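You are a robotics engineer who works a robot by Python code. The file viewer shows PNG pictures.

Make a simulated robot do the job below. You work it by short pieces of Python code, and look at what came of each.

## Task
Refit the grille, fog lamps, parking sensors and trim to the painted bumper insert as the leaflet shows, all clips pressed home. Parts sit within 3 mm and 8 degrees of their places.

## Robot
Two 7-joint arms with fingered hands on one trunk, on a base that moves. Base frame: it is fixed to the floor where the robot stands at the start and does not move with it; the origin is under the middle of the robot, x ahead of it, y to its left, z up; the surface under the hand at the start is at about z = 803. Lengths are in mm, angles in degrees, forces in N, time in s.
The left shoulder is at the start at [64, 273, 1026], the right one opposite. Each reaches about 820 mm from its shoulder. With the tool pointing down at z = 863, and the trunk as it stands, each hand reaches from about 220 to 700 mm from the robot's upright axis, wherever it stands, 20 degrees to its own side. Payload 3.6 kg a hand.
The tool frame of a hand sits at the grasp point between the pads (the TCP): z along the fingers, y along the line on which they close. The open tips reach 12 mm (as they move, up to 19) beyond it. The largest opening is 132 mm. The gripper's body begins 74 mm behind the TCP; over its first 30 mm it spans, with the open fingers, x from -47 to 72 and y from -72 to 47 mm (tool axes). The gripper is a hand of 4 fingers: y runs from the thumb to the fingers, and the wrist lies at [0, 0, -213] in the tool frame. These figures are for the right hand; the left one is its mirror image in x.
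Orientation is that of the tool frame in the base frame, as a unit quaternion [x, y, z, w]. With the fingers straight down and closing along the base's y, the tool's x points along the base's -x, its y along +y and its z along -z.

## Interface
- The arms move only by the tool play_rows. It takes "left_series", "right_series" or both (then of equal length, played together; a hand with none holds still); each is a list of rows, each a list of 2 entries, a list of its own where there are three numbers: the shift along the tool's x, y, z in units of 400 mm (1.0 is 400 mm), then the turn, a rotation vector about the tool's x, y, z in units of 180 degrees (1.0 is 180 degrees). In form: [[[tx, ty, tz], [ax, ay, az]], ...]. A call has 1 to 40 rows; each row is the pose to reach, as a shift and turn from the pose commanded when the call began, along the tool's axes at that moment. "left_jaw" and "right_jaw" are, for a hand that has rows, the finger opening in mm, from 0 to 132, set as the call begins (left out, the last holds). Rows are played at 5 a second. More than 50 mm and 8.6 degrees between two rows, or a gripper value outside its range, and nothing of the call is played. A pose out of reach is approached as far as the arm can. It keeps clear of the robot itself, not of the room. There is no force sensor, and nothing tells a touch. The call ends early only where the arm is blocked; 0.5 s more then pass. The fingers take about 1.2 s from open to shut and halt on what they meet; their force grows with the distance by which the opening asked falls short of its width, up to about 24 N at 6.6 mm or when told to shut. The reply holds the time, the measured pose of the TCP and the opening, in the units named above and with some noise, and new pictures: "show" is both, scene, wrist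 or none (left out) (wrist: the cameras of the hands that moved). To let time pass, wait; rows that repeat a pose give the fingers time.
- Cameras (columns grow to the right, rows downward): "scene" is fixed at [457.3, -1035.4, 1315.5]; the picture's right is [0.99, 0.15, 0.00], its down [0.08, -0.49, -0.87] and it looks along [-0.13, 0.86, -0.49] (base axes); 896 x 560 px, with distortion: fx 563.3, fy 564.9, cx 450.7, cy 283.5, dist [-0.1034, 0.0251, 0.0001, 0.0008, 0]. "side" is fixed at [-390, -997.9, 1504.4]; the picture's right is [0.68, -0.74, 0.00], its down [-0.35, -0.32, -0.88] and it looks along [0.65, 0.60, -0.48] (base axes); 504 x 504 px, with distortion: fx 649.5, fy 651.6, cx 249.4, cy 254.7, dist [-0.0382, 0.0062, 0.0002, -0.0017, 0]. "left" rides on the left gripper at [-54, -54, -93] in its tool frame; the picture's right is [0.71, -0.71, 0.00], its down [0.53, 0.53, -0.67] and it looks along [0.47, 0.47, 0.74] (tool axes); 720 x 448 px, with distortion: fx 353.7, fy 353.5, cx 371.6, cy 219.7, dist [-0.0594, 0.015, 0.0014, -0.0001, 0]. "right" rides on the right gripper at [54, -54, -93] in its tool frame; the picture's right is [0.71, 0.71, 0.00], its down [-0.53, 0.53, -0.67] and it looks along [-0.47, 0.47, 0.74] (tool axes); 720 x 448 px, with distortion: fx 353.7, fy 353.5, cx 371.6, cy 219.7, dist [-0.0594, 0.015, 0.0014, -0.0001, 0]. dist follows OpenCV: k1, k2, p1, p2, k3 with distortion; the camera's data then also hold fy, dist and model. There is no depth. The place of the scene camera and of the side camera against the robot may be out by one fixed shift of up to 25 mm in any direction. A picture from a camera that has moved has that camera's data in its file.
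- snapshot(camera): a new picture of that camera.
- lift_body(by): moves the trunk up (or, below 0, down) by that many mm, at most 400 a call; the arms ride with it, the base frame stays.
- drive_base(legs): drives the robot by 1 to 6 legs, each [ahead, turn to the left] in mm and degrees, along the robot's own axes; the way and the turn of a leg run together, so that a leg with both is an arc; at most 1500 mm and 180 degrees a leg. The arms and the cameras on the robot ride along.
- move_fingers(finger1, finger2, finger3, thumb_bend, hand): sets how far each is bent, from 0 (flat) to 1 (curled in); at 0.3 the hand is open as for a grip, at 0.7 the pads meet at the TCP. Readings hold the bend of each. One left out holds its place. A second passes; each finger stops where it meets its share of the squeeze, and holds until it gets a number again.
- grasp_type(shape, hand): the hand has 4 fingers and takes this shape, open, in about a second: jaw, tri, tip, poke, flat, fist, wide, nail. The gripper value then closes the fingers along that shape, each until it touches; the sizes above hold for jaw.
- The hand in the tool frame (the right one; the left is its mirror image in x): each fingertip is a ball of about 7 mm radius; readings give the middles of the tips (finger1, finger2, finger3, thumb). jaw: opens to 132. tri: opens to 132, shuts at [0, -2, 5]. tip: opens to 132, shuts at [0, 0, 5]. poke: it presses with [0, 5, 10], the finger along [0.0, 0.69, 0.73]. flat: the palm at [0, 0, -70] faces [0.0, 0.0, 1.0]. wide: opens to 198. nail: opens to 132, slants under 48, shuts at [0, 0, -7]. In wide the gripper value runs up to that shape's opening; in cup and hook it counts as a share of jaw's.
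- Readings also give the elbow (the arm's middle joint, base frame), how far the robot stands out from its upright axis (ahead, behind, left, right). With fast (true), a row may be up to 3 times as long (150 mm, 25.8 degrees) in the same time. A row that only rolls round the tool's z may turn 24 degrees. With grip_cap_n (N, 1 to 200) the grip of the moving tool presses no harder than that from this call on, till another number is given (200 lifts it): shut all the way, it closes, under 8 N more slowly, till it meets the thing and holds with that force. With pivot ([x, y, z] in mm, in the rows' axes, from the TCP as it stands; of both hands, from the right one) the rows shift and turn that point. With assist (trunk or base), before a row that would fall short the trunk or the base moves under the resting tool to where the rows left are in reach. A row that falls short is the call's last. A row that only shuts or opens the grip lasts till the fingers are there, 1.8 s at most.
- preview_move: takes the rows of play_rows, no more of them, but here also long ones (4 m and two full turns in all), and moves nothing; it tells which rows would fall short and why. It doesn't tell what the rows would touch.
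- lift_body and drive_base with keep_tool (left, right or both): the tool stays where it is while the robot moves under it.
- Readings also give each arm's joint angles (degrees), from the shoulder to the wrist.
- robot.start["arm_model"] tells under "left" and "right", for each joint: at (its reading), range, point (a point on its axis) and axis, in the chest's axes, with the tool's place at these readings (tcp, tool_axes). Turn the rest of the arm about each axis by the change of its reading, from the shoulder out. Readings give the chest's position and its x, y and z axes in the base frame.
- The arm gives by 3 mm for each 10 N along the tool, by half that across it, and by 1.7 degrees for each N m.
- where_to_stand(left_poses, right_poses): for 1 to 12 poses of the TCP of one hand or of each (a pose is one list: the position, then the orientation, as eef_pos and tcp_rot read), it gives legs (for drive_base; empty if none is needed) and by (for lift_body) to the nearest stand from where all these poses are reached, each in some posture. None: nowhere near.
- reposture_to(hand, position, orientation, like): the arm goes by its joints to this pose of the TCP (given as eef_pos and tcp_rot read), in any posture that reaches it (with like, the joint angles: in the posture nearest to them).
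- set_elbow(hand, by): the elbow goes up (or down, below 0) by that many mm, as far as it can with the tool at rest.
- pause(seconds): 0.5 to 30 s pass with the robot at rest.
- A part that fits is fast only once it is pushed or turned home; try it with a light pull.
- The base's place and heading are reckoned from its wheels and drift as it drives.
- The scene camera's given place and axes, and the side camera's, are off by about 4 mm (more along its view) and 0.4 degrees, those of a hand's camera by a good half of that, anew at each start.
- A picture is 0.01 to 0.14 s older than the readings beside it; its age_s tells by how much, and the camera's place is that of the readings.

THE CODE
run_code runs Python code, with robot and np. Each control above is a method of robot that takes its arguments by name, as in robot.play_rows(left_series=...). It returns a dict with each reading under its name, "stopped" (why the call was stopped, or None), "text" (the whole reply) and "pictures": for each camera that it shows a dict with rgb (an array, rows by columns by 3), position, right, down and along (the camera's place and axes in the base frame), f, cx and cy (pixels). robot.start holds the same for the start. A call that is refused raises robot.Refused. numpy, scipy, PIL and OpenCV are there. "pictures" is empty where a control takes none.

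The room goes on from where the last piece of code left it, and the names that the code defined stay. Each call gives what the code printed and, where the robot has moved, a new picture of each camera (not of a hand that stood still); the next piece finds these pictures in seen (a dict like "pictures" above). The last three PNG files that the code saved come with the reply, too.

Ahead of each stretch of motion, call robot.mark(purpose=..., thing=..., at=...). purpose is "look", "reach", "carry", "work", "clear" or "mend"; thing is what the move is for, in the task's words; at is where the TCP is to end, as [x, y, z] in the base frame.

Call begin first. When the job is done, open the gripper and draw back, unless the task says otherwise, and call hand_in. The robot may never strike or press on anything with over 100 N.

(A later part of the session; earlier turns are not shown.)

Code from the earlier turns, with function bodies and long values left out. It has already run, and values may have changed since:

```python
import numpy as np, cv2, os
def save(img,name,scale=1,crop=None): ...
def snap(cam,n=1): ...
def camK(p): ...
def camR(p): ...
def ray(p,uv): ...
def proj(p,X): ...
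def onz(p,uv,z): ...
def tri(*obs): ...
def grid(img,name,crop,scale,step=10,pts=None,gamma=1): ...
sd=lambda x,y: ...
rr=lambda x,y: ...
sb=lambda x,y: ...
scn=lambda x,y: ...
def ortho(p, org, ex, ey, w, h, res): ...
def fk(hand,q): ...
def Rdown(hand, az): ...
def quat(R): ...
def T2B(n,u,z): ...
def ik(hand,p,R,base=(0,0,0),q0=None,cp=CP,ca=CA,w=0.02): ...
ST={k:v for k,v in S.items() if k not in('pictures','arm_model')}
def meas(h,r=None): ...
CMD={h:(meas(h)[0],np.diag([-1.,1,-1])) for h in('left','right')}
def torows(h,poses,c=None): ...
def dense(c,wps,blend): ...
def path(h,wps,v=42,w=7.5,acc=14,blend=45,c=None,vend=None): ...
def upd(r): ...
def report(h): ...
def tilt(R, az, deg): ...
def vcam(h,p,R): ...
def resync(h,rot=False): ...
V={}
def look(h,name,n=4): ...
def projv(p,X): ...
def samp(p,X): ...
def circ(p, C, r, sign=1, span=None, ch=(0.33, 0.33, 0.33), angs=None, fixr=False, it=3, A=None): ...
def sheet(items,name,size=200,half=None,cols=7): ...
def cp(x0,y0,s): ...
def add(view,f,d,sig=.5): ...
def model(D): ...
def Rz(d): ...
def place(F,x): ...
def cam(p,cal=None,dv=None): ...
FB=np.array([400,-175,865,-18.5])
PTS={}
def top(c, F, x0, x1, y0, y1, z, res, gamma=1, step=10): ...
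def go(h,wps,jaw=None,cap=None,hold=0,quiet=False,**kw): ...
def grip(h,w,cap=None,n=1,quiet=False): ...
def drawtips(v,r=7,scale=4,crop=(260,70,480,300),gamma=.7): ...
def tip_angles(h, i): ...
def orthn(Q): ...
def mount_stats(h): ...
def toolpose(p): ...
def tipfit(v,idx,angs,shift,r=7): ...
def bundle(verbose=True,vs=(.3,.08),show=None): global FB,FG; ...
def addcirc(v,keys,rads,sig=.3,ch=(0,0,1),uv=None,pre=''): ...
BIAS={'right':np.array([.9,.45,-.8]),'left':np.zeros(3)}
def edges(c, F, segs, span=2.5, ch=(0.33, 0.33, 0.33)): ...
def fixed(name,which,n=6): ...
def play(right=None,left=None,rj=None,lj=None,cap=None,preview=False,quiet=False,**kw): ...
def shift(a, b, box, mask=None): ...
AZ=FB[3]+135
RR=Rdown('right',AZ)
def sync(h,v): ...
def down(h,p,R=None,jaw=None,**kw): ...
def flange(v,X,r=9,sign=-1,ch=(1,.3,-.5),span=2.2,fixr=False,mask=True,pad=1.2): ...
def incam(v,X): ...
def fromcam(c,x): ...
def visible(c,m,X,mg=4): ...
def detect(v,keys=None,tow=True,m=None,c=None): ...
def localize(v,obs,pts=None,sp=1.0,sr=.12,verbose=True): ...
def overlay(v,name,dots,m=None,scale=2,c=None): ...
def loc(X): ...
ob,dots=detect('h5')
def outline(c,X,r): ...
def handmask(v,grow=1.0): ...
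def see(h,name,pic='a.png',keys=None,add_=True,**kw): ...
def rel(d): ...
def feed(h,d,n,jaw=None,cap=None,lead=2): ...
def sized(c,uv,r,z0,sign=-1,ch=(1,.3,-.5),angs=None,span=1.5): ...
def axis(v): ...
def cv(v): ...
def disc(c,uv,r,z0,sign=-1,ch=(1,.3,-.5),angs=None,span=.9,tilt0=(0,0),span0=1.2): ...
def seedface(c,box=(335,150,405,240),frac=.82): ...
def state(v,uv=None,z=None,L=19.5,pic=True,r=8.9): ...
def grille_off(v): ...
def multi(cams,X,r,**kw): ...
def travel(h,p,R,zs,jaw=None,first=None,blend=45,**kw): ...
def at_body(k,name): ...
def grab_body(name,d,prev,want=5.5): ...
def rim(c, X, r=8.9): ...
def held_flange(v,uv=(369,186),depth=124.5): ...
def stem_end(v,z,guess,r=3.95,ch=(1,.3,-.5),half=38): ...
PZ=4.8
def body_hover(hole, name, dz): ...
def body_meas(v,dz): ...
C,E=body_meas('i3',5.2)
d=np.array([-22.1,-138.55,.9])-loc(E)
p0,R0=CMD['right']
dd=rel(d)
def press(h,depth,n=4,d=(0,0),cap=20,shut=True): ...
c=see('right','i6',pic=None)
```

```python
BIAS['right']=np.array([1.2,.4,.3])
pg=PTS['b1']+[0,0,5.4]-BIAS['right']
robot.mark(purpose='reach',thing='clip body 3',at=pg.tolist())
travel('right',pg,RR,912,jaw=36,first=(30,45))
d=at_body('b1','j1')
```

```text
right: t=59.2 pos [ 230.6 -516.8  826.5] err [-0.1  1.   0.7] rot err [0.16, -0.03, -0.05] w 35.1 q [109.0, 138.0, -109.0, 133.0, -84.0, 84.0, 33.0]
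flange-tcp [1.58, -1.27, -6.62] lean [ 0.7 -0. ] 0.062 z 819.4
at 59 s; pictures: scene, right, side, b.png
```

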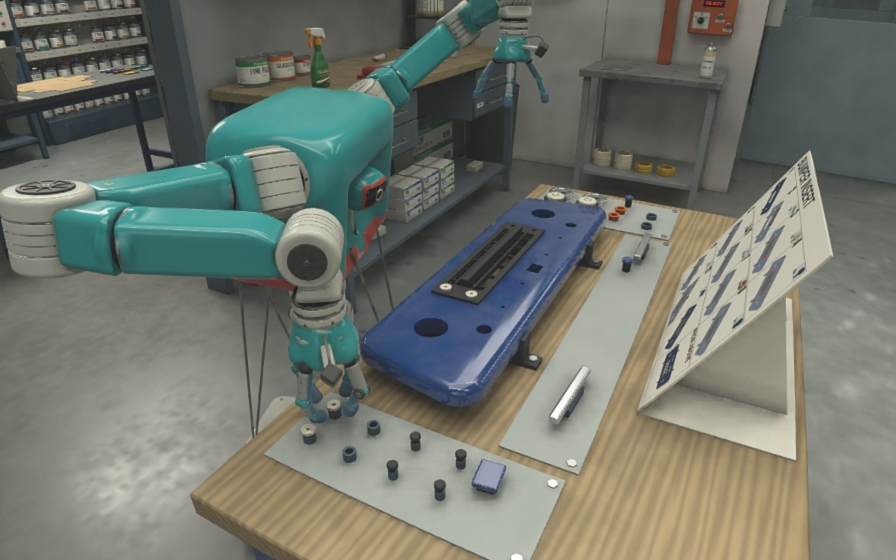

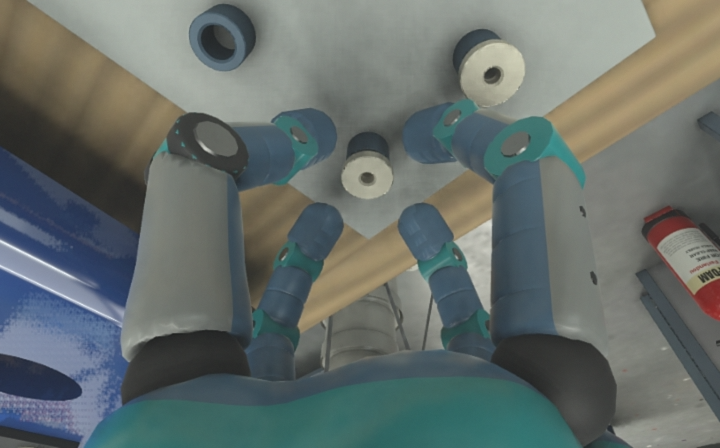

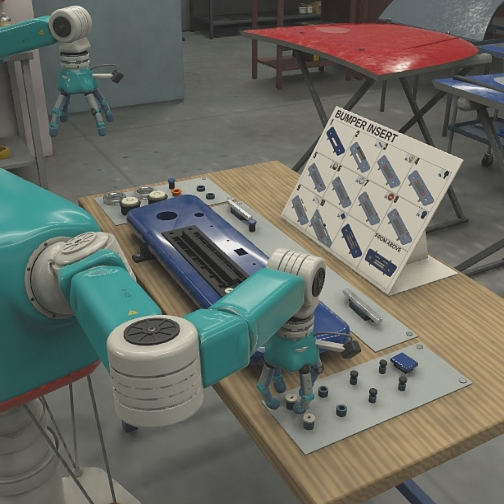

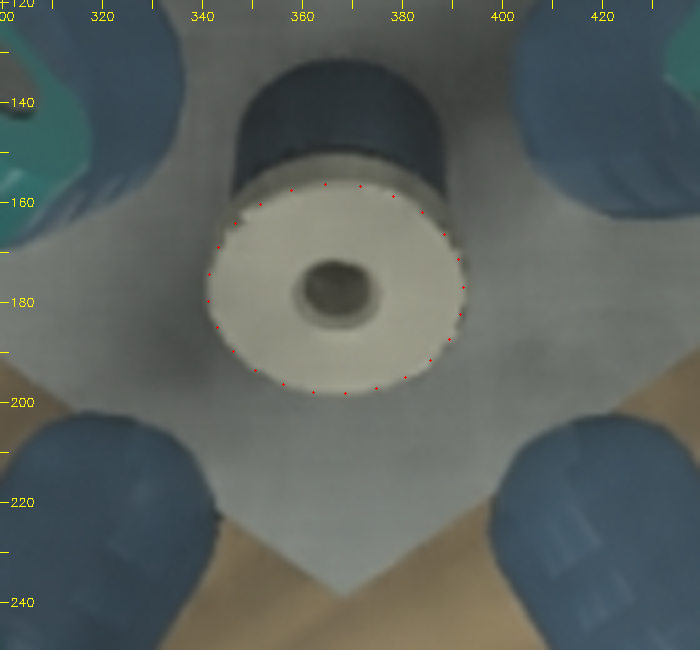

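```python
feed('right',(1.9,-2.0,-.6),1,lead=1)
look('right','j2');c=cam('j2');uv,wd=seedface(c,frac=.75);C,n,res=disc(c,uv,8.9,820.5);print('flange-tcp',C-toolpose('j2')[0],uv,np.degrees(n)[:2])
dz=toolpose('j2')[0][2]-C[2];dz=(dz+(toolpose('j2')[0][2]+meas('right')[0][2])/2-820.7)/2;print(dz)
grip('right',0,cap=8);look('right','j3');print(ST['right_fingertips'])
assert 13<ST['right_width']<17 and min(t[2] for t in ST['right_fingertips'])>3
BB=np.array([.5,1.8,1.2])
body_hover((21.5,138.0),'clip body 3',dz)
C,E=body_meas('j4',dz)
ob,dots=detect('j4');overlay('j4','a.png',dots,handmask('j4'))
```

```text
right: t=59.8 pos [ 233.6 -519.2  826.8] err [1.  0.6 1.6] rot err [0.0, 0.0, -0.05] w 35.1 q [109.0, 138.0, -109.0, 132.0, -84.0, 84.0, 33.0]
flange-tcp [-0.8  1.  -5.4] [370.5 186.5] [ 1.1 -0.1]
5.585870804954368
right: t=61.1 pos [ 233.5 -519.1  827.1] err [0.9 0.7 1.9] rot err [0.16, -0.03, -0.05] w 11.9 q [109.0, 138.0, -109.0, 132.0, -84.0, 84.0, 33.0]
[[13.5, -0.2, 4.9], [-0.1, 13.8, 6.1], [-14.6, 0.0, 6.5], [-0.4, -14.3, 5.8]]
Traceback (most recent call last):
  File "code62", line 6, in <module>
    assert 13<ST['right_width']<17 and min(t[2] for t in ST['right_fingertips'])>3
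           ^^^^^^^^^^^^^^^^^^^^^^^^^^^^^^^^^^^^^^^^^^^^^^^^^^^^^^^^^^^^^^^^^^^^^^^
AssertionError
at 61 s; pictures: scene, right, side
```

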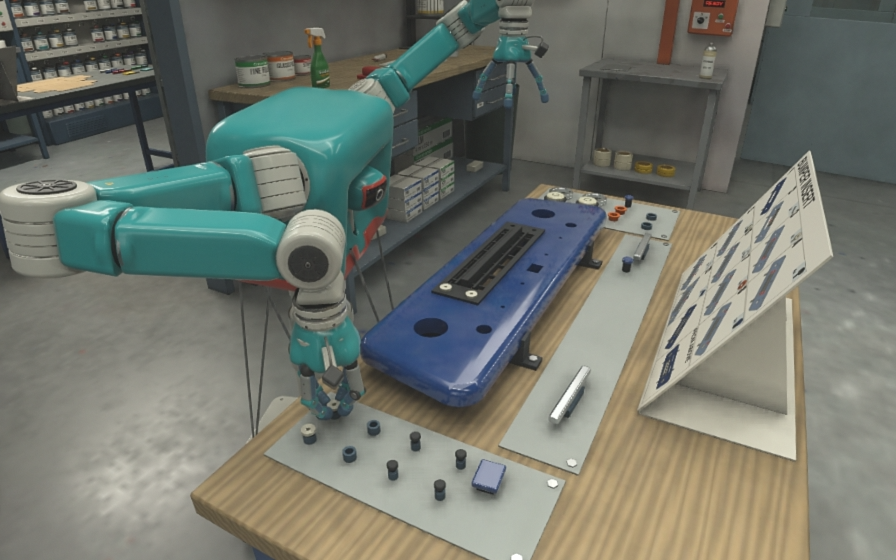

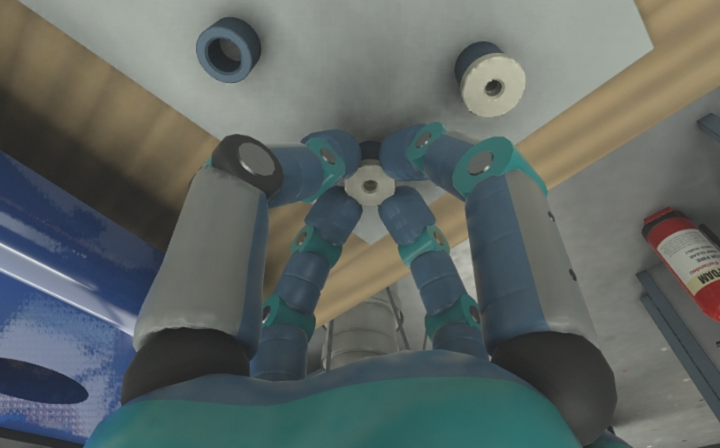

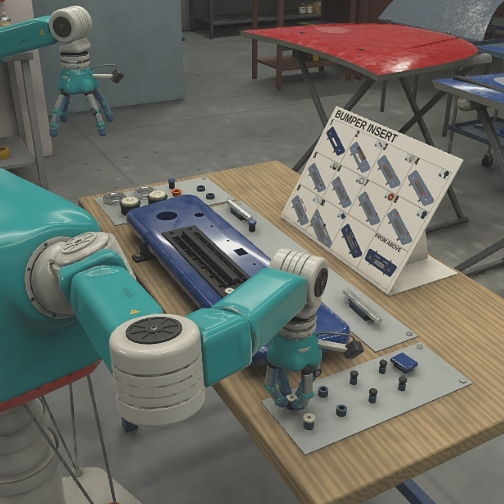

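```python
dz=5.7
BB=np.array([.5,1.8,1.2])
body_hover((21.5,138.0),'clip body 3',dz)
C,E=body_meas('j4',dz)
ob,dots=detect('j4');overlay('j4','a.png',dots,handmask('j4'))
```

```text
right: t=65.7 pos [468.  -33.2 893.3] err [0.1 2.5 4.3] rot err [0.0, 0.0, -0.05] w 13.5 q [117.0, 35.0, -91.0, 87.0, -65.0, 80.0, 91.0]
j4 dv [0.67, 1.16, -0.36] [-0.0, 0.01, -0.03] {'trimL2': [-0.1, 0.0], 'sensL': [0.3, -0.1]}
axis [ 20.7 139.4  33.2] flange [ 19.6 140.4  27.5] stem end [ 20.5 139.7   9.5] {'farL': -0.42}
at 66 s; pictures: scene, right, side, b.png, a.png
```

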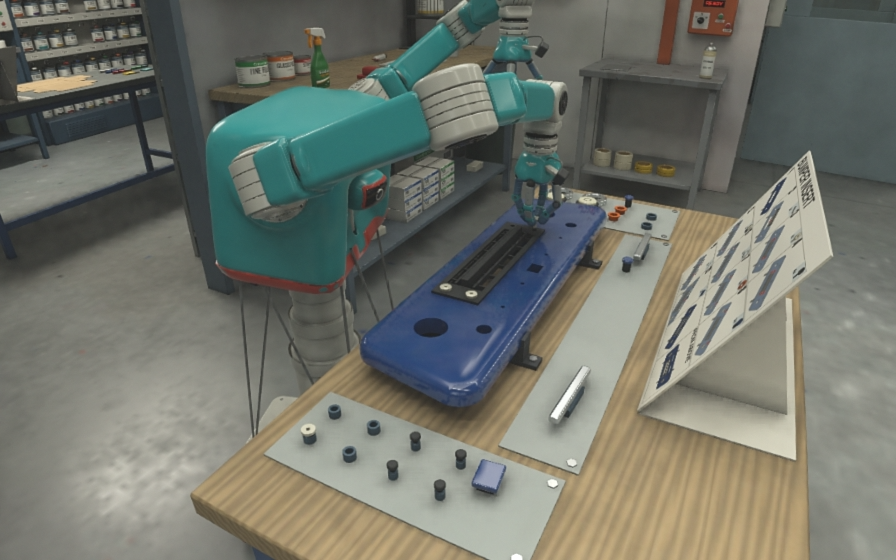

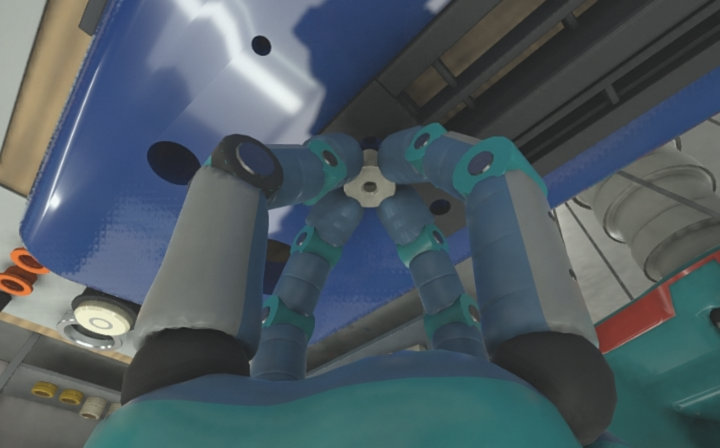

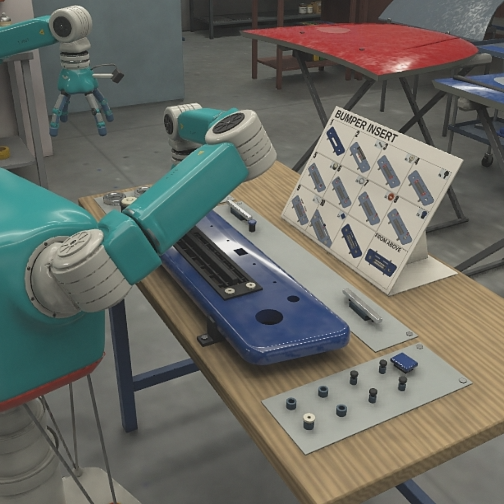

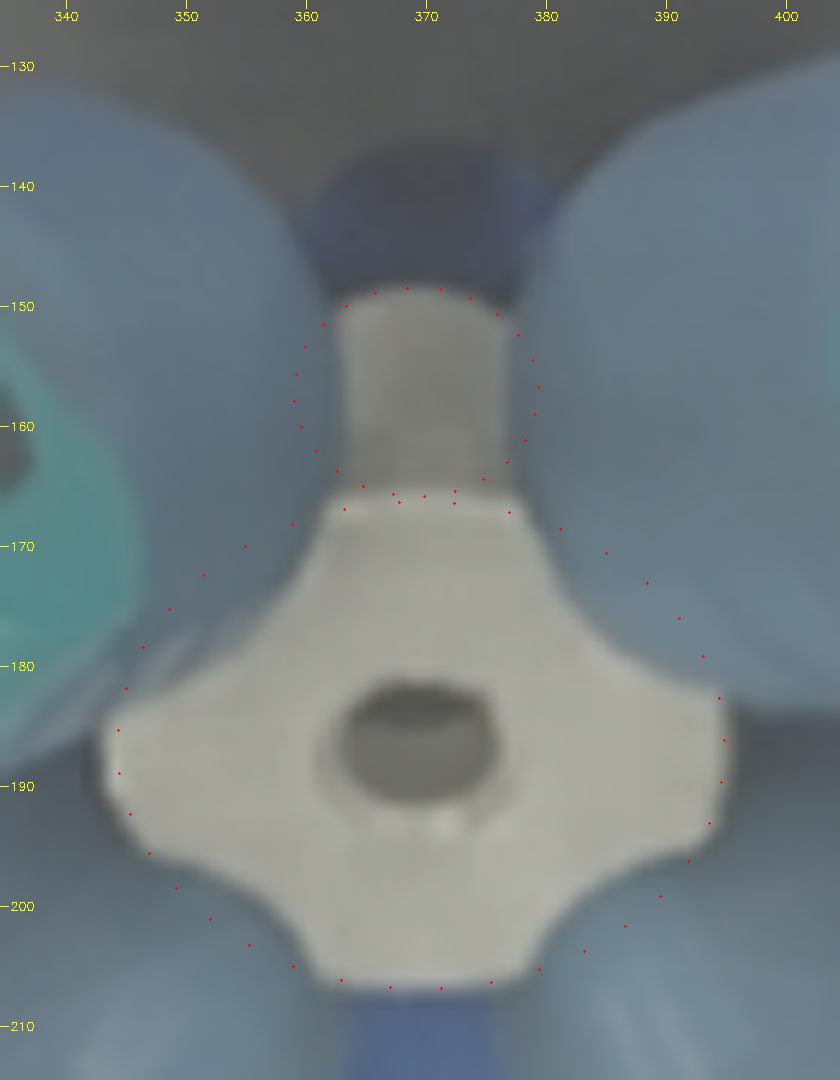

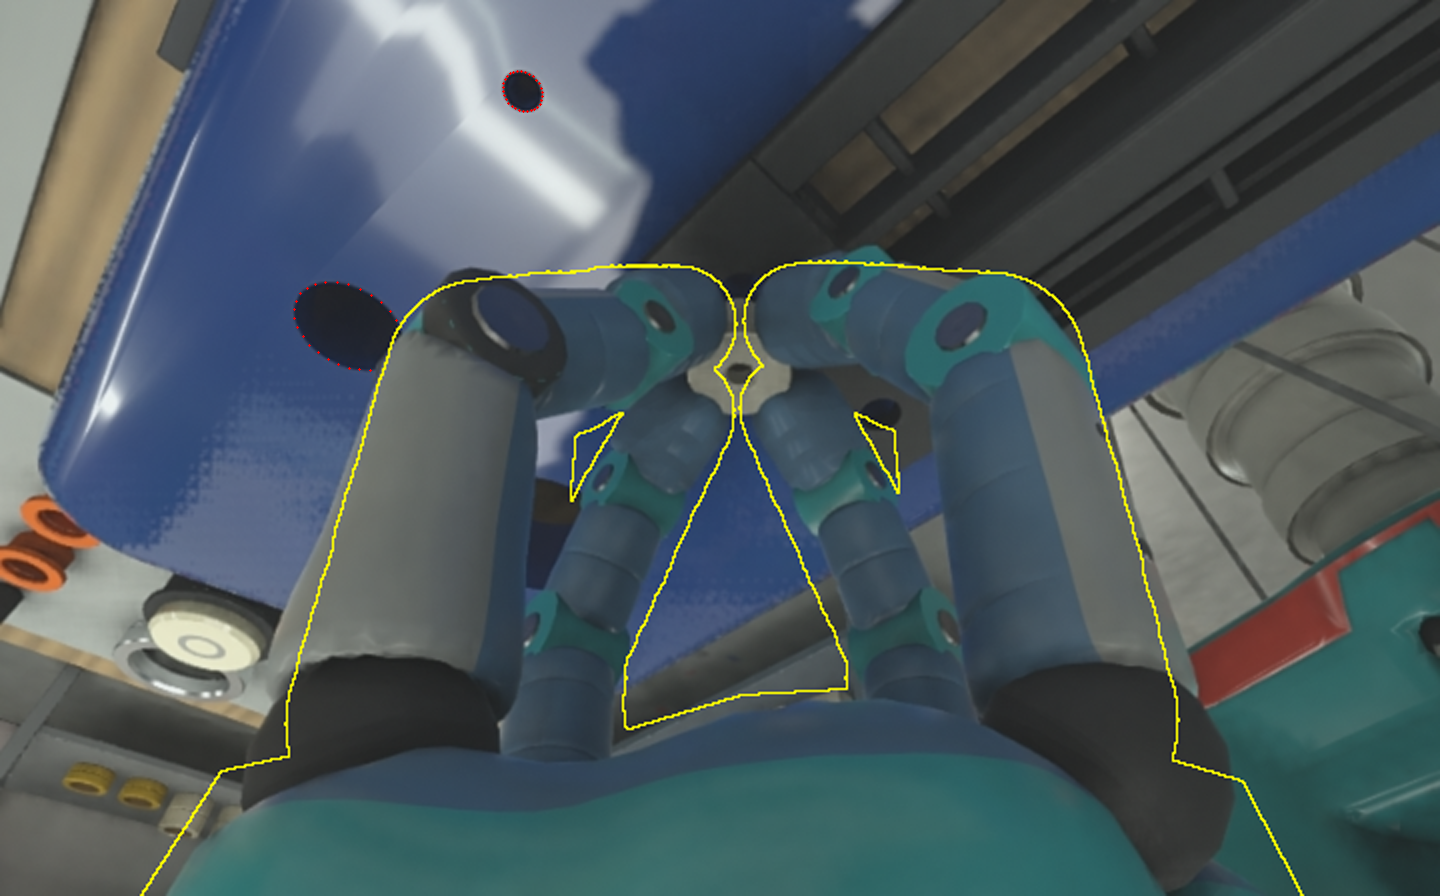

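```python
def ghole(v,xy,angs=None,fixr=True):
    c=cv(v);C,r_=circ(c,place(FB,(xy[0],xy[1],PZ)),4.72,ch=(1,0,0),angs=angs,span=1.8,fixr=fixr,it=4);return C,r_
C1,r1=ghole('j4',(-22.6,137.6),fixr=False);C2,r2=ghole('j4',(21.6,137.6),angs=AZ+180+np.arange(-75,76,3));print(loc(C1),r1,loc(C2),np.linalg.norm(C1-C2))
ob,dots=detect('j4');c=cv('j4')
ob2=ob+[('A',projv(c,C1)[0],.5),('B',projv(c,C2)[0],.6)]
c=localize('j4',ob2,pts={'A':place(FB,(-22.65,137.6,PZ)),'B':place(FB,(21.55,137.6,PZ))})
C1,r1=ghole('j4',(-22.6,137.6),fixr=False);C2,r2=ghole('j4',(21.6,137.6),angs=AZ+180+np.arange(-75,76,3));print(loc(C1),r1,loc(C2))
A=axis('j4');X=onz(c,(369.5,186.5),A[2]-5.2);E=stem_end('j4',X[2]-18,X);print(loc(A),loc(E))
```

```text
[-22.6 137.8   4.8] 4.711633893199912 [ 21.5 137.9   4.8] 44.07227116963342
j4 dv [0.65, 1.1, -0.33] [0.01, 0.03, -0.08] {'trimL2': [-0.1, 0.1], 'sensL': [0.2, -0.1], 'A': [0.1, -0.0], 'B': [0.2, -0.5]}
[-22.6 137.6   4.8] 4.711385793395274 [ 21.5 137.8   4.8]
[ 20.7 139.3  33.3] [ 20.8 139.4  10.1]
at 66 s; pictures: none, as the robot has not moved
```

```python
def nudge(h,d,fr=(.2,.6,1),jaw=None):
    p0,R0=CMD[h];dd=rel(d)
    return play(**{h:[(p0+np.r_[dd[:2],dd[2]*f],R0) for f in fr],h[0]+'j':jaw})
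EXTRA={'A':place(FB,(-22.6,137.65,PZ))}
def seeL(v):
    look('right',v);ob,dots=detect(v);c=localize(v,ob,verbose=False)
    C1,r1=ghole(v,(-22.6,137.6),fixr=False)
    if abs(r1-4.72)<.2: c=localize(v,ob+[('A',projv(c,C1)[0],.5)],pts=EXTRA)
    return c
off=np.array([20.7,139.5,10.0])-loc(A)
d=np.array([21.6,138.0,3.4])-(loc(A)+off)
robot.mark(purpose='carry',thing='clip body 3',at=(CMD['right'][0]+rel(d)).tolist())
nudge('right',d,fr=(.15,.45,.8,1))
c=seeL('j5');print('stem end',loc(axis('j5'))+off,shift(V['j4'],V['j5'],(355,174,383,198)),ST['right_fingertips'])
grid(c['rgb'],'b.png',(335,125,405,215),8,gamma=.6)
```

```text
right: t=66.8 pos [467.9 -36.5 886.1] err [-0.3  0.9  3.7] rot err [0.0, 0.0, -0.05] w 13.5 q [117.0, 35.0, -91.0, 88.0, -66.0, 79.0, 91.0]
j5 dv [0.16, 1.01, -0.61] [0.0, 0.02, -0.01] {'trimL2': [-0.1, 0.0], 'sensL': [0.2, -0.2], 'A': [0.0, 0.0]}
stem end [ 22.  137.8   3.5] ([0.04, 0.15], 0.978) [[13.4, -0.3, 5.1], [0.2, 12.0, 6.0], [-12.6, -0.5, 5.6], [0.0, -13.3, 4.7]]
at 67 s; pictures: scene, right, side, b.png
```

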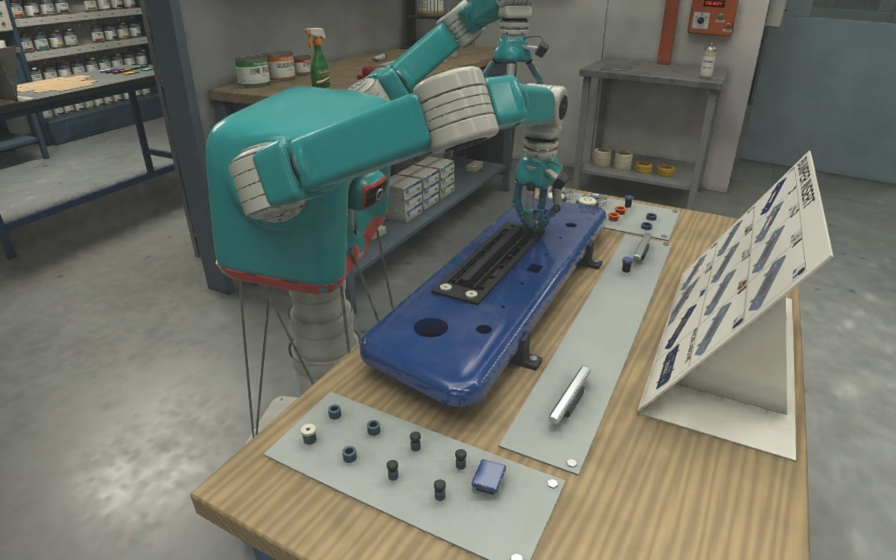

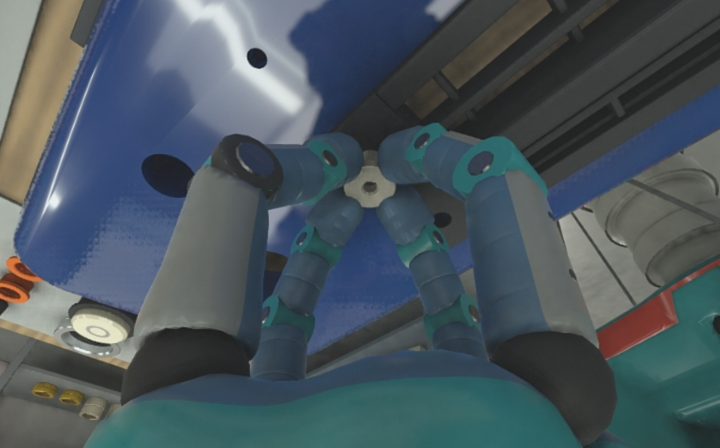

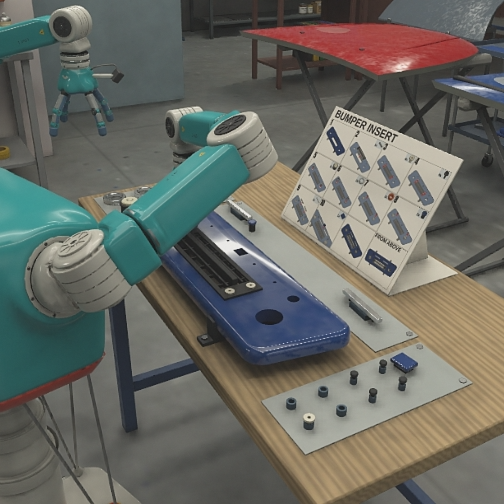

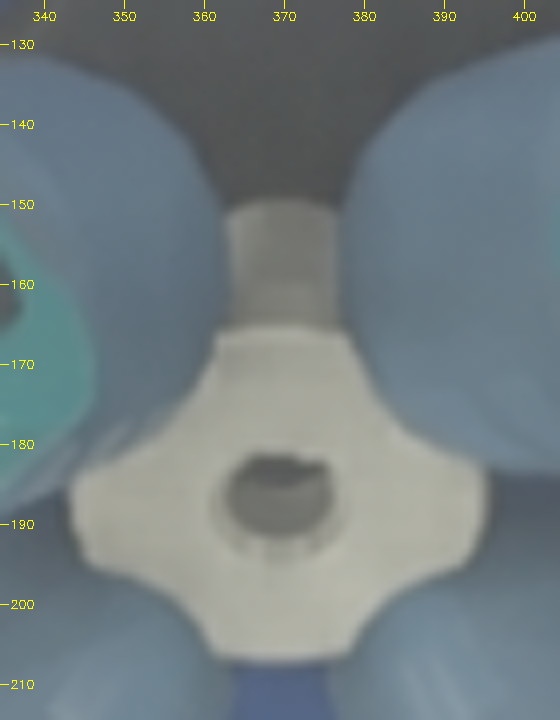

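```python
nudge('right',(.1,.45,-3.1),fr=(.5,1))
grip('right',26)
c=seeL('j6');C,n=state('j6',L=18)
```

```text
right: t=67.7 pos [468.2 -35.3 882.3] err [-0.3  1.7  3. ] rot err [0.0, 0.0, -0.05] w 13.3 q [116.0, 35.0, -92.0, 88.0, -66.0, 79.0, 91.0]
right: t=68.8 pos [468.2 -35.4 882.4] err [-0.3  1.6  3.1] rot err [0.0, 0.0, -0.05] w 24.8 q [116.0, 35.0, -92.0, 88.0, -66.0, 79.0, 91.0]
j6 dv [2.04, 0.47, -1.52] [0.04, 0.05, -0.09] {'trimL2': [-0.1, -0.1], 'sensL': [1.3, 0.3], 'A': [-0.1, -0.0]}
j6 axis [ 21.9 137.4  23.3] flange [ 22.1 138.    9.3] lean [0.5 1.4] stem end [ 21.9 137.5  -8.7] 0.051 [[19.5, -0.7, 5.2], [0.1, 20.5, 5.0], [-19.4, -0.4, 6.1], [0.6, -18.9, 4.6]]
at 69 s; pictures: scene, right, side, b.png
```

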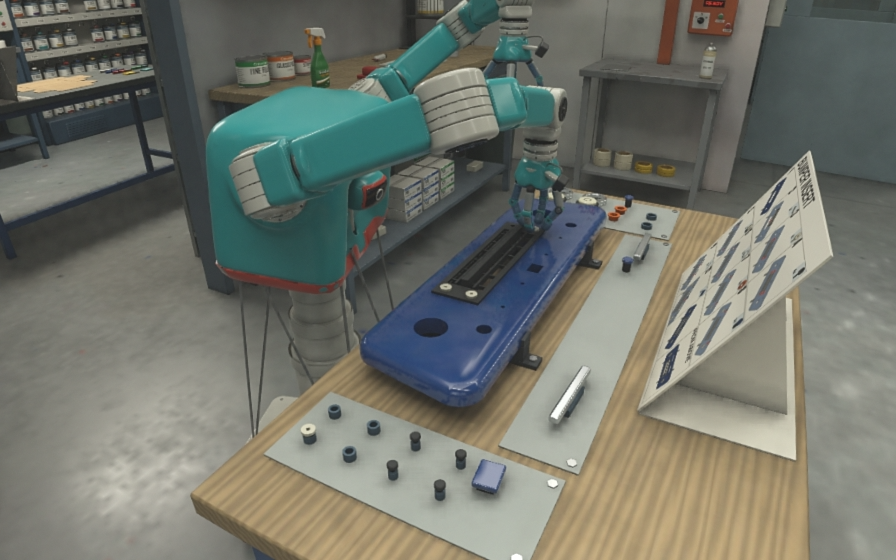

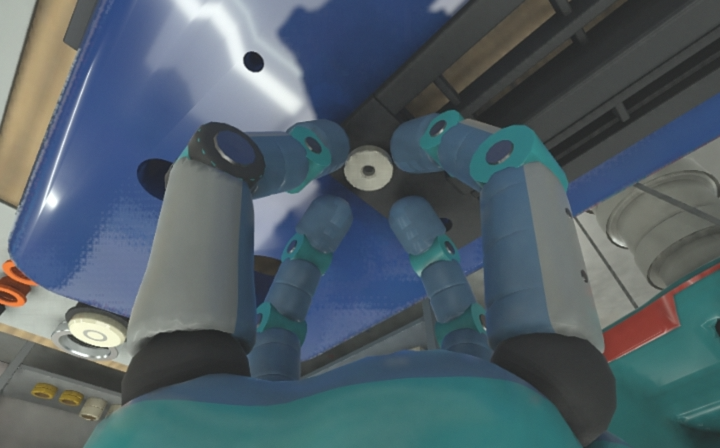

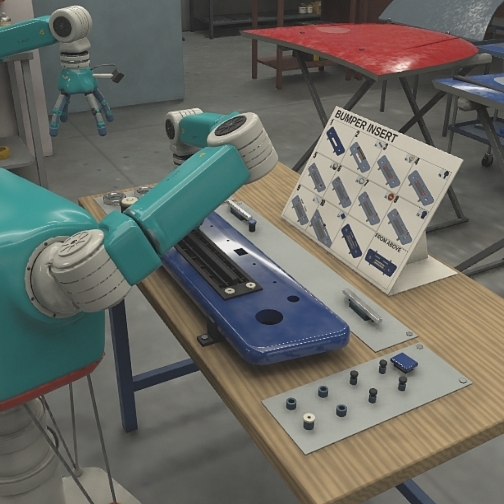

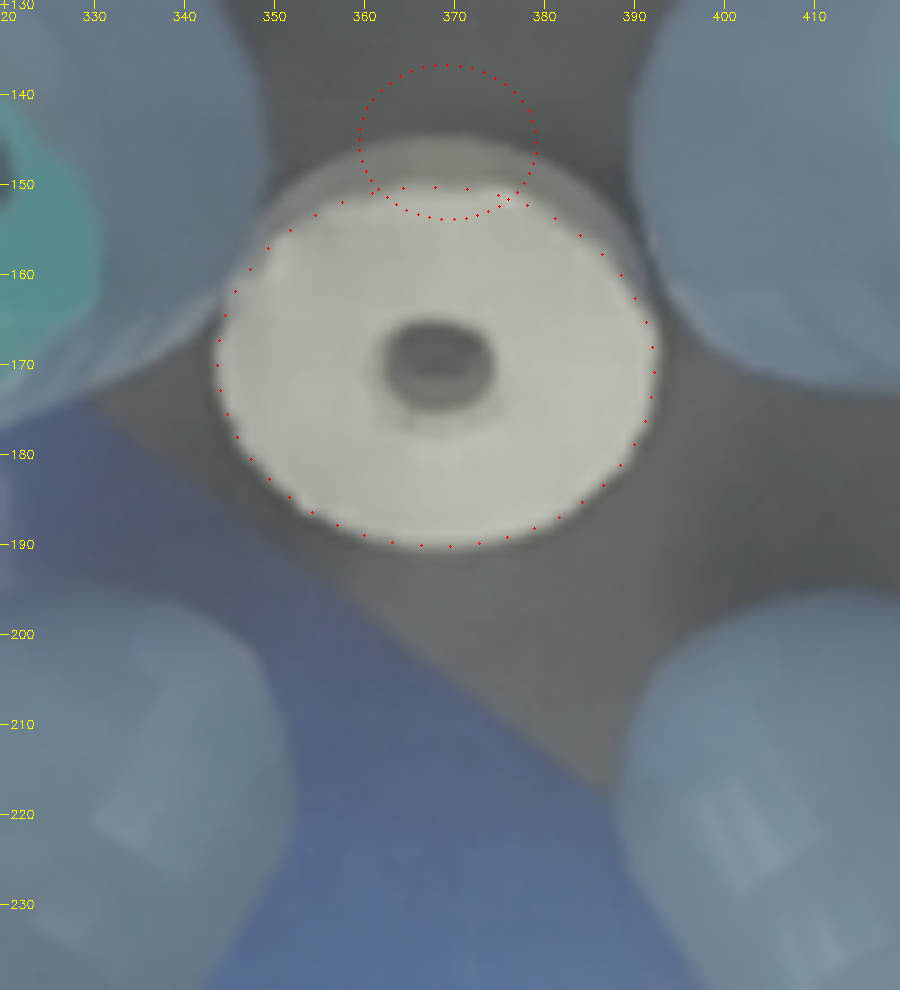

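```python
robot.mark(purpose='work',thing='clip body 3',at=(CMD['right'][0]+[0,0,-2]).tolist())
press('right',12,n=3)
BIAS['right']=np.array([.1,1.8,.9])
pg=PTS['b2']+[0,0,5.4]-BIAS['right']
robot.mark(purpose='reach',thing='clip body 4',at=pg.tolist())
travel('right',pg,RR,910,jaw=36,first=(28,40),v=47)
d=at_body('b2','k1')
```

```text
right: t=70.9 pos [469.7 -34.1 880.3] err [ 1.2  2.9 13. ] rot err [0.49, -0.49, -0.21] w 0.0 q [116.0, 35.0, -92.0, 88.0, -66.0, 78.0, 91.0]
right: t=75.4 pos [ 216.1 -565.4  825.9] err [0.4 1.2 0.7] rot err [0.16, -0.03, -0.05] w 35.9 q [106.0, 141.0, -108.0, 125.0, -83.0, 84.0, 22.0]
flange-tcp [-0.17, 1.29, -6.7] lean [ 1.1 -0.9] 0.073 z 820.0
at 75 s; pictures: scene, right, side, b.png
```

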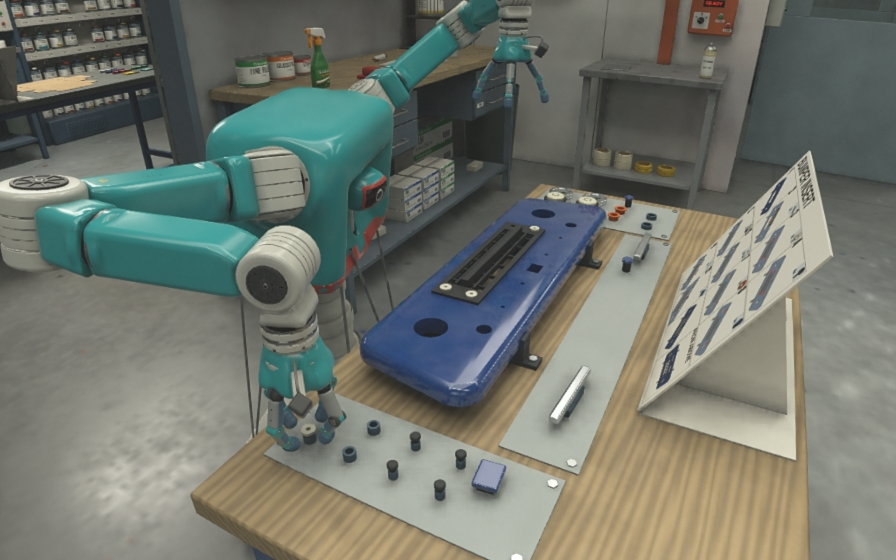

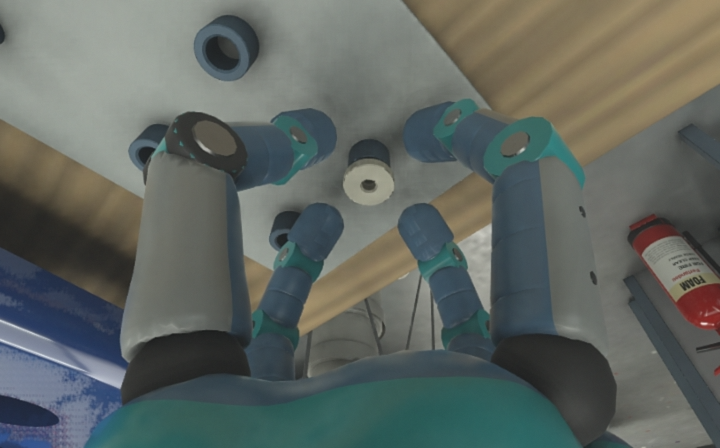

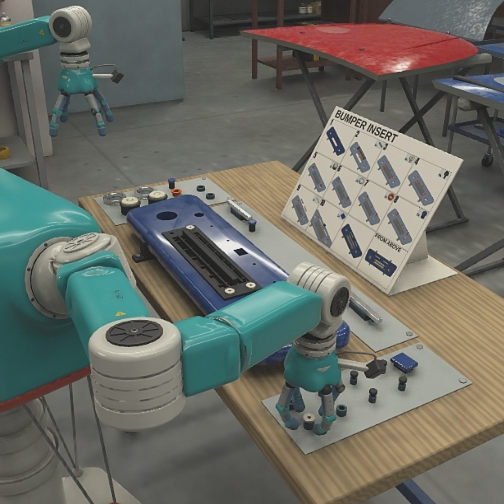

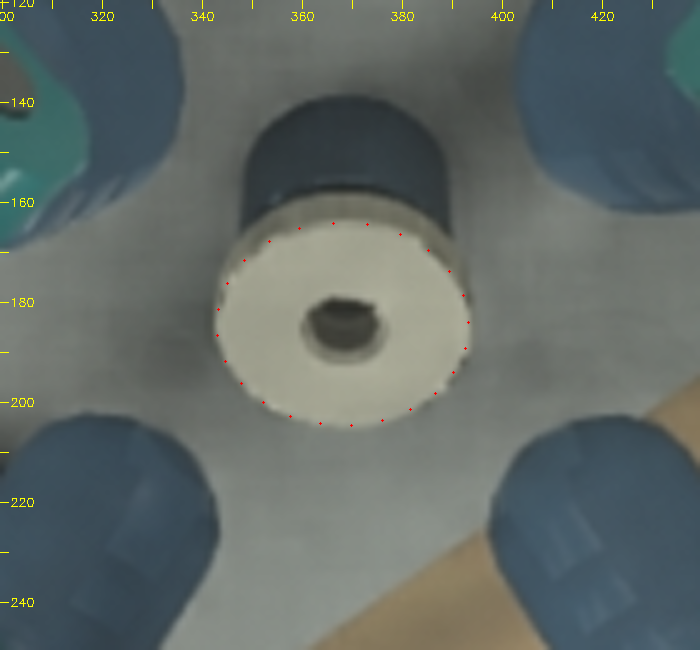

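```python
grip('right',0,cap=8);look('right','k2');T=np.array(ST['right_fingertips']);print(T.tolist())
assert 12<np.hypot(T[:,0],T[:,1]).mean()<15 and T[:,2].min()>3
dz=5.7;BB=np.array([0.,2.6,3.2])
body_hover((-22.4,137.9),'clip body 4',dz)
C,E=body_meas('k3',dz)
ob,dots=detect('k3');overlay('k3','a.png',dots,handmask('k3'))
```

```text
right: t=77.1 pos [ 216.1 -565.7  825.8] err [0.4 0.9 0.6] rot err [0.16, -0.03, -0.05] w 15.3 q [106.0, 141.0, -108.0, 125.0, -83.0, 84.0, 22.0]
[[11.3, 0.1, 4.5], [0.6, 13.8, 4.5], [-14.4, 0.7, 4.8], [0.4, -14.1, 5.5]]
right: t=82.2 pos [425.4 -20.1 889.3] err [-1.4  2.3  2.3] rot err [0.16, -0.03, -0.05] w 15.5 q [116.0, 35.0, -87.0, 95.0, -67.0, 80.0, 100.0]
k3 dv [0.68, -0.59, 0.32] [0.03, -0.02, -0.01] {'sensL': [-0.0, 0.0], 'fogL': [0.1, -0.1]}
axis [-23.7 138.2  31.5] flange [-24.5 140.7  25.8] stem end [-23.7 139.9   7.8] {'farL': -0.32, 'endL': -0.12, 'nearL': -1.14}
at 82 s; pictures: scene, right, side, b.png, a.png
```

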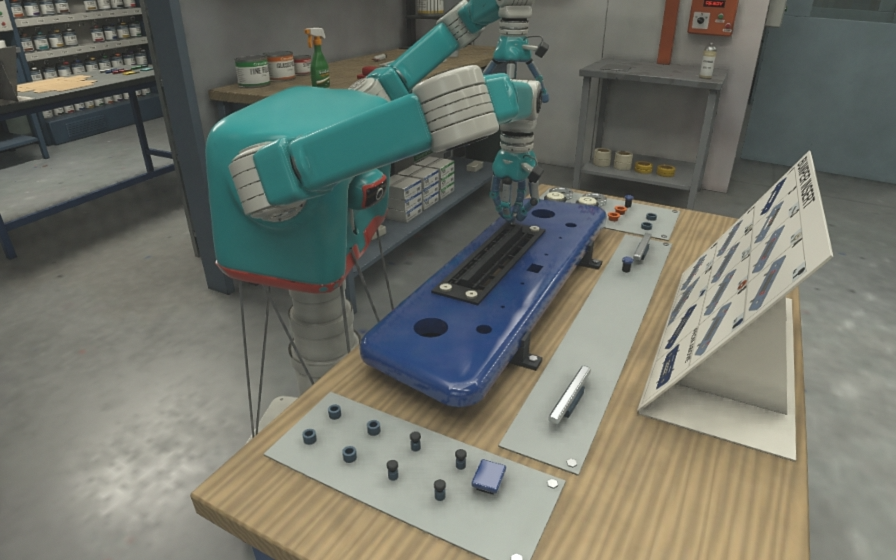

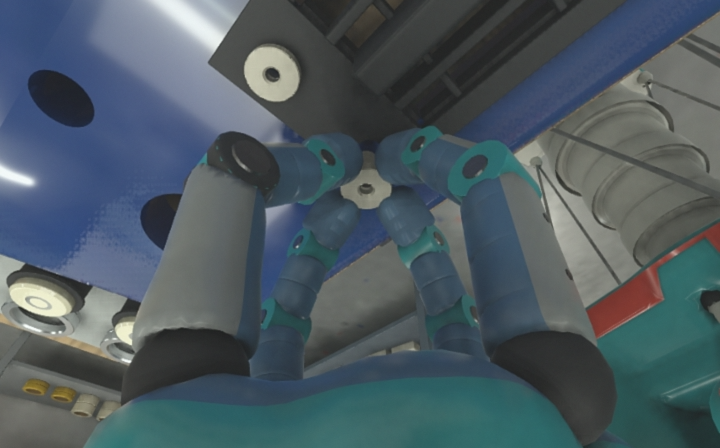

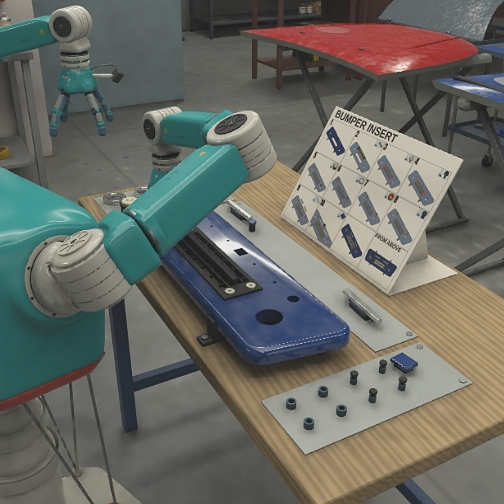

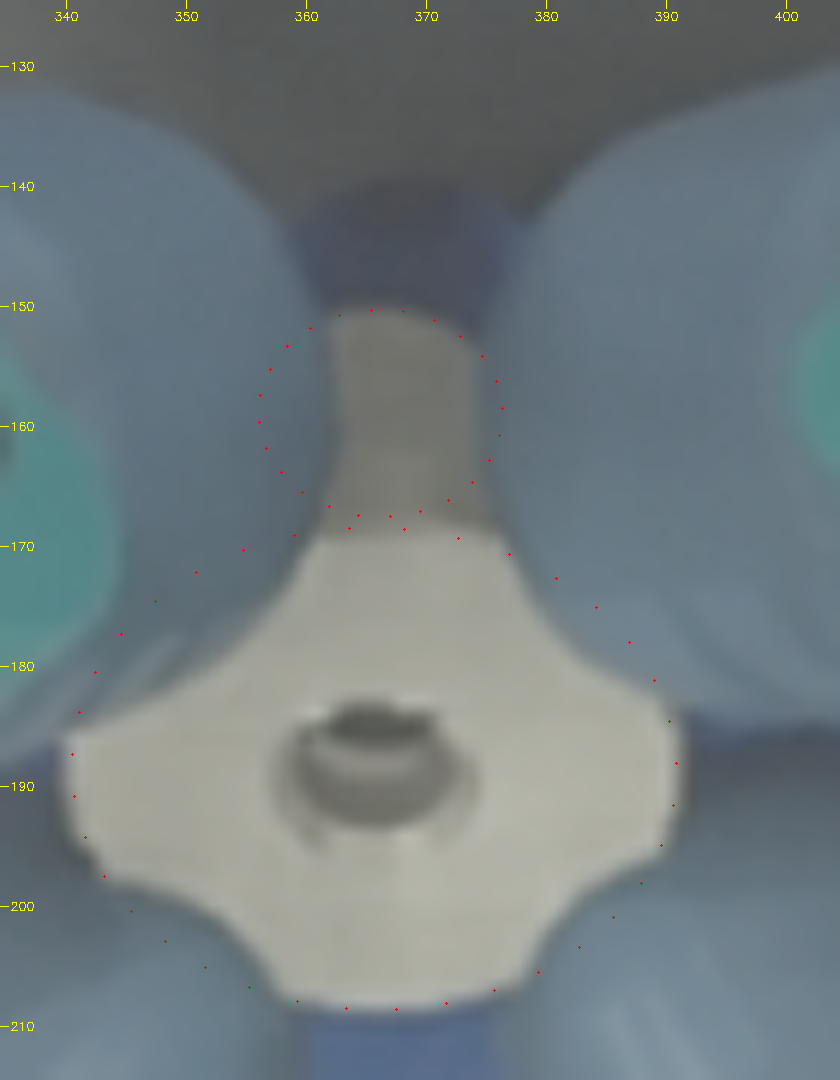

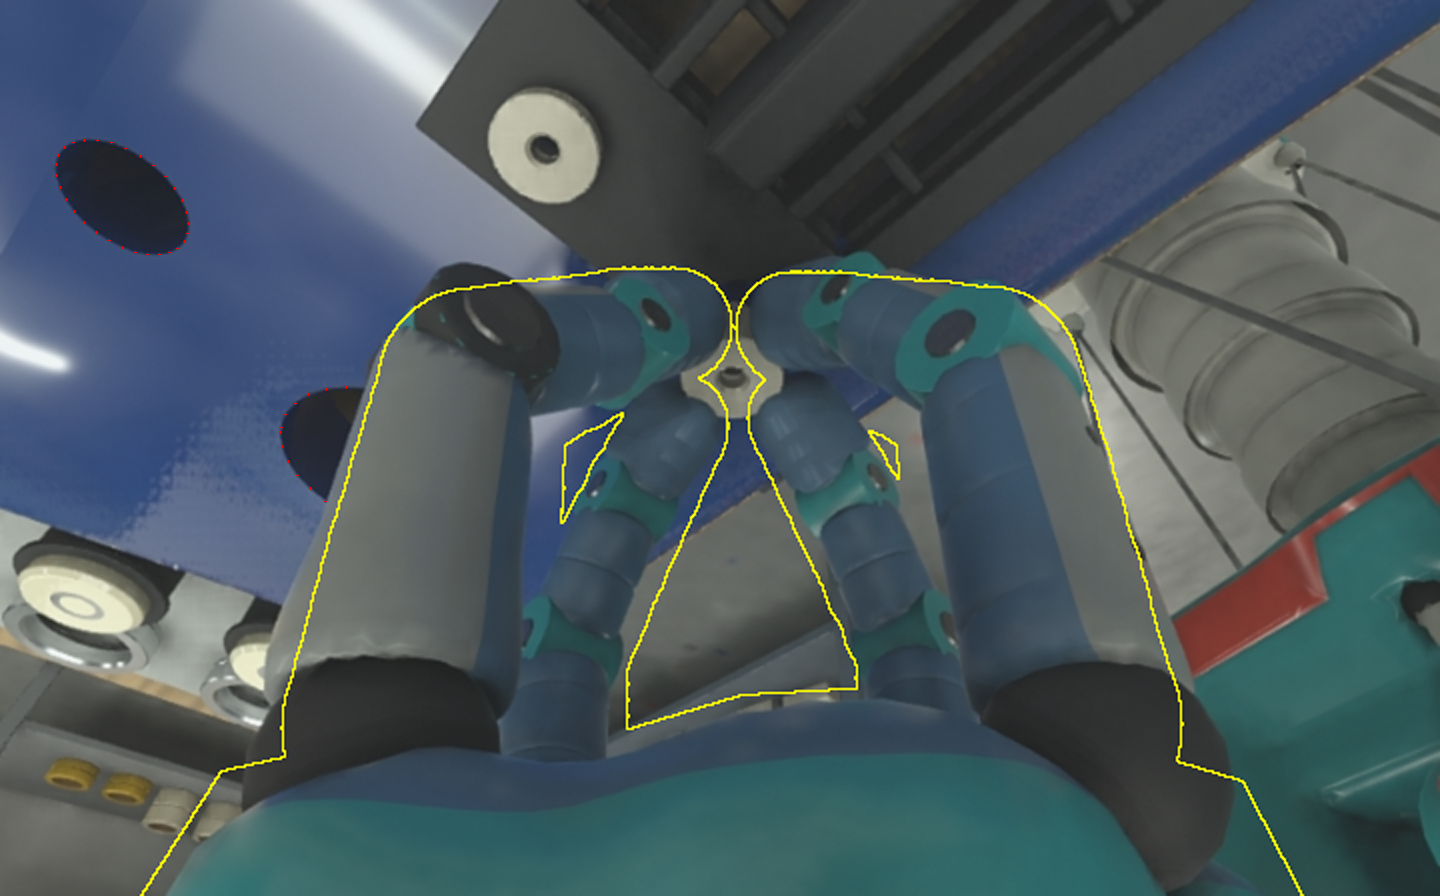

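```python
FL={'Rf':(22.25,-138.35,8.7),'Rn':(-22.1,-138.4,8.7),'Lf':(22.1,138.1,8.7),'Ln':(-22.1,138.1,8.7)}
def reloc(v,fl=(),new=False,h='right'):
    if new: look(h,v)
    ob,dots=detect(v);c=localize(v,ob,verbose=False);pts={}
    for k in fl:
        C,r_=circ(c,place(FB,FL[k]),9,sign=-1,ch=(1,.3,-.5),span=1.2);ob.append((k,projv(c,C)[0],.6));pts[k]=place(FB,FL[k])
    return localize(v,ob,pts=pts)
c=reloc('k3',['Lf'])
C2,r2=ghole('k3',(-22.6,137.6),angs=AZ+180+np.arange(-70,71,3));print('hole',loc(C2))
A=axis('k3');X=onz(c,(365.7,188.5),A[2]-5.4);E=stem_end('k3',X[2]-18,X);print(loc(A),loc(E));off=loc(E)-loc(A)
d=np.r_[loc(C2)[:2]+[.15,.2],3.4]-loc(E);print(d)
assert np.linalg.norm(loc(C2)[:2]-[-22.6,137.7])<.7
robot.mark(purpose='carry',thing='clip body 4',at=(CMD['right'][0]+rel(d)).tolist())
nudge('right',d,fr=(.1,.35,.7,1))
c=reloc('k4',['Lf'],new=True);print('stem end',loc(axis('k4'))+off,shift(V['k3'],V['k4'],(352,176,380,200)),ST['right_fingertips'])
grid(c['rgb'],'b.png',(335,125,405,215),8,gamma=.6)
```

```text
k3 dv [1.05, -0.6, -0.01] [0.01, 0.04, -0.1] {'sensL': [0.0, 0.0], 'fogL': [0.2, 0.2], 'Lf': [-0.3, -0.6]}
hole [-22.4 137.6   4.8]
[-23.5 138.3  31.3] [-23.3 139.8   7.9]
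[ 1.1 -2.1 -4.5]
right: t=83.5 pos [425.9 -22.1 885.8] err [-1.3  2.6  3.2] rot err [0.16, -0.03, -0.05] w 15.2 q [116.0, 35.0, -88.0, 96.0, -68.0, 79.0, 100.0]
k4 dv [0.81, 0.4, 0.07] [-0.04, 0.03, -0.1] {'sensL': [0.0, 0.1], 'fogL': [-0.0, 0.2], 'Lf': [-0.3, -0.6]}
stem end [-21.7 137.5   3.1] ([0.86, 1.78], 0.881) [[10.3, 0.2, 5.1], [-0.4, 12.2, 4.8], [-12.7, -0.2, 3.3], [0.0, -12.3, 4.3]]
at 83 s; pictures: scene, right, side, b.png
```

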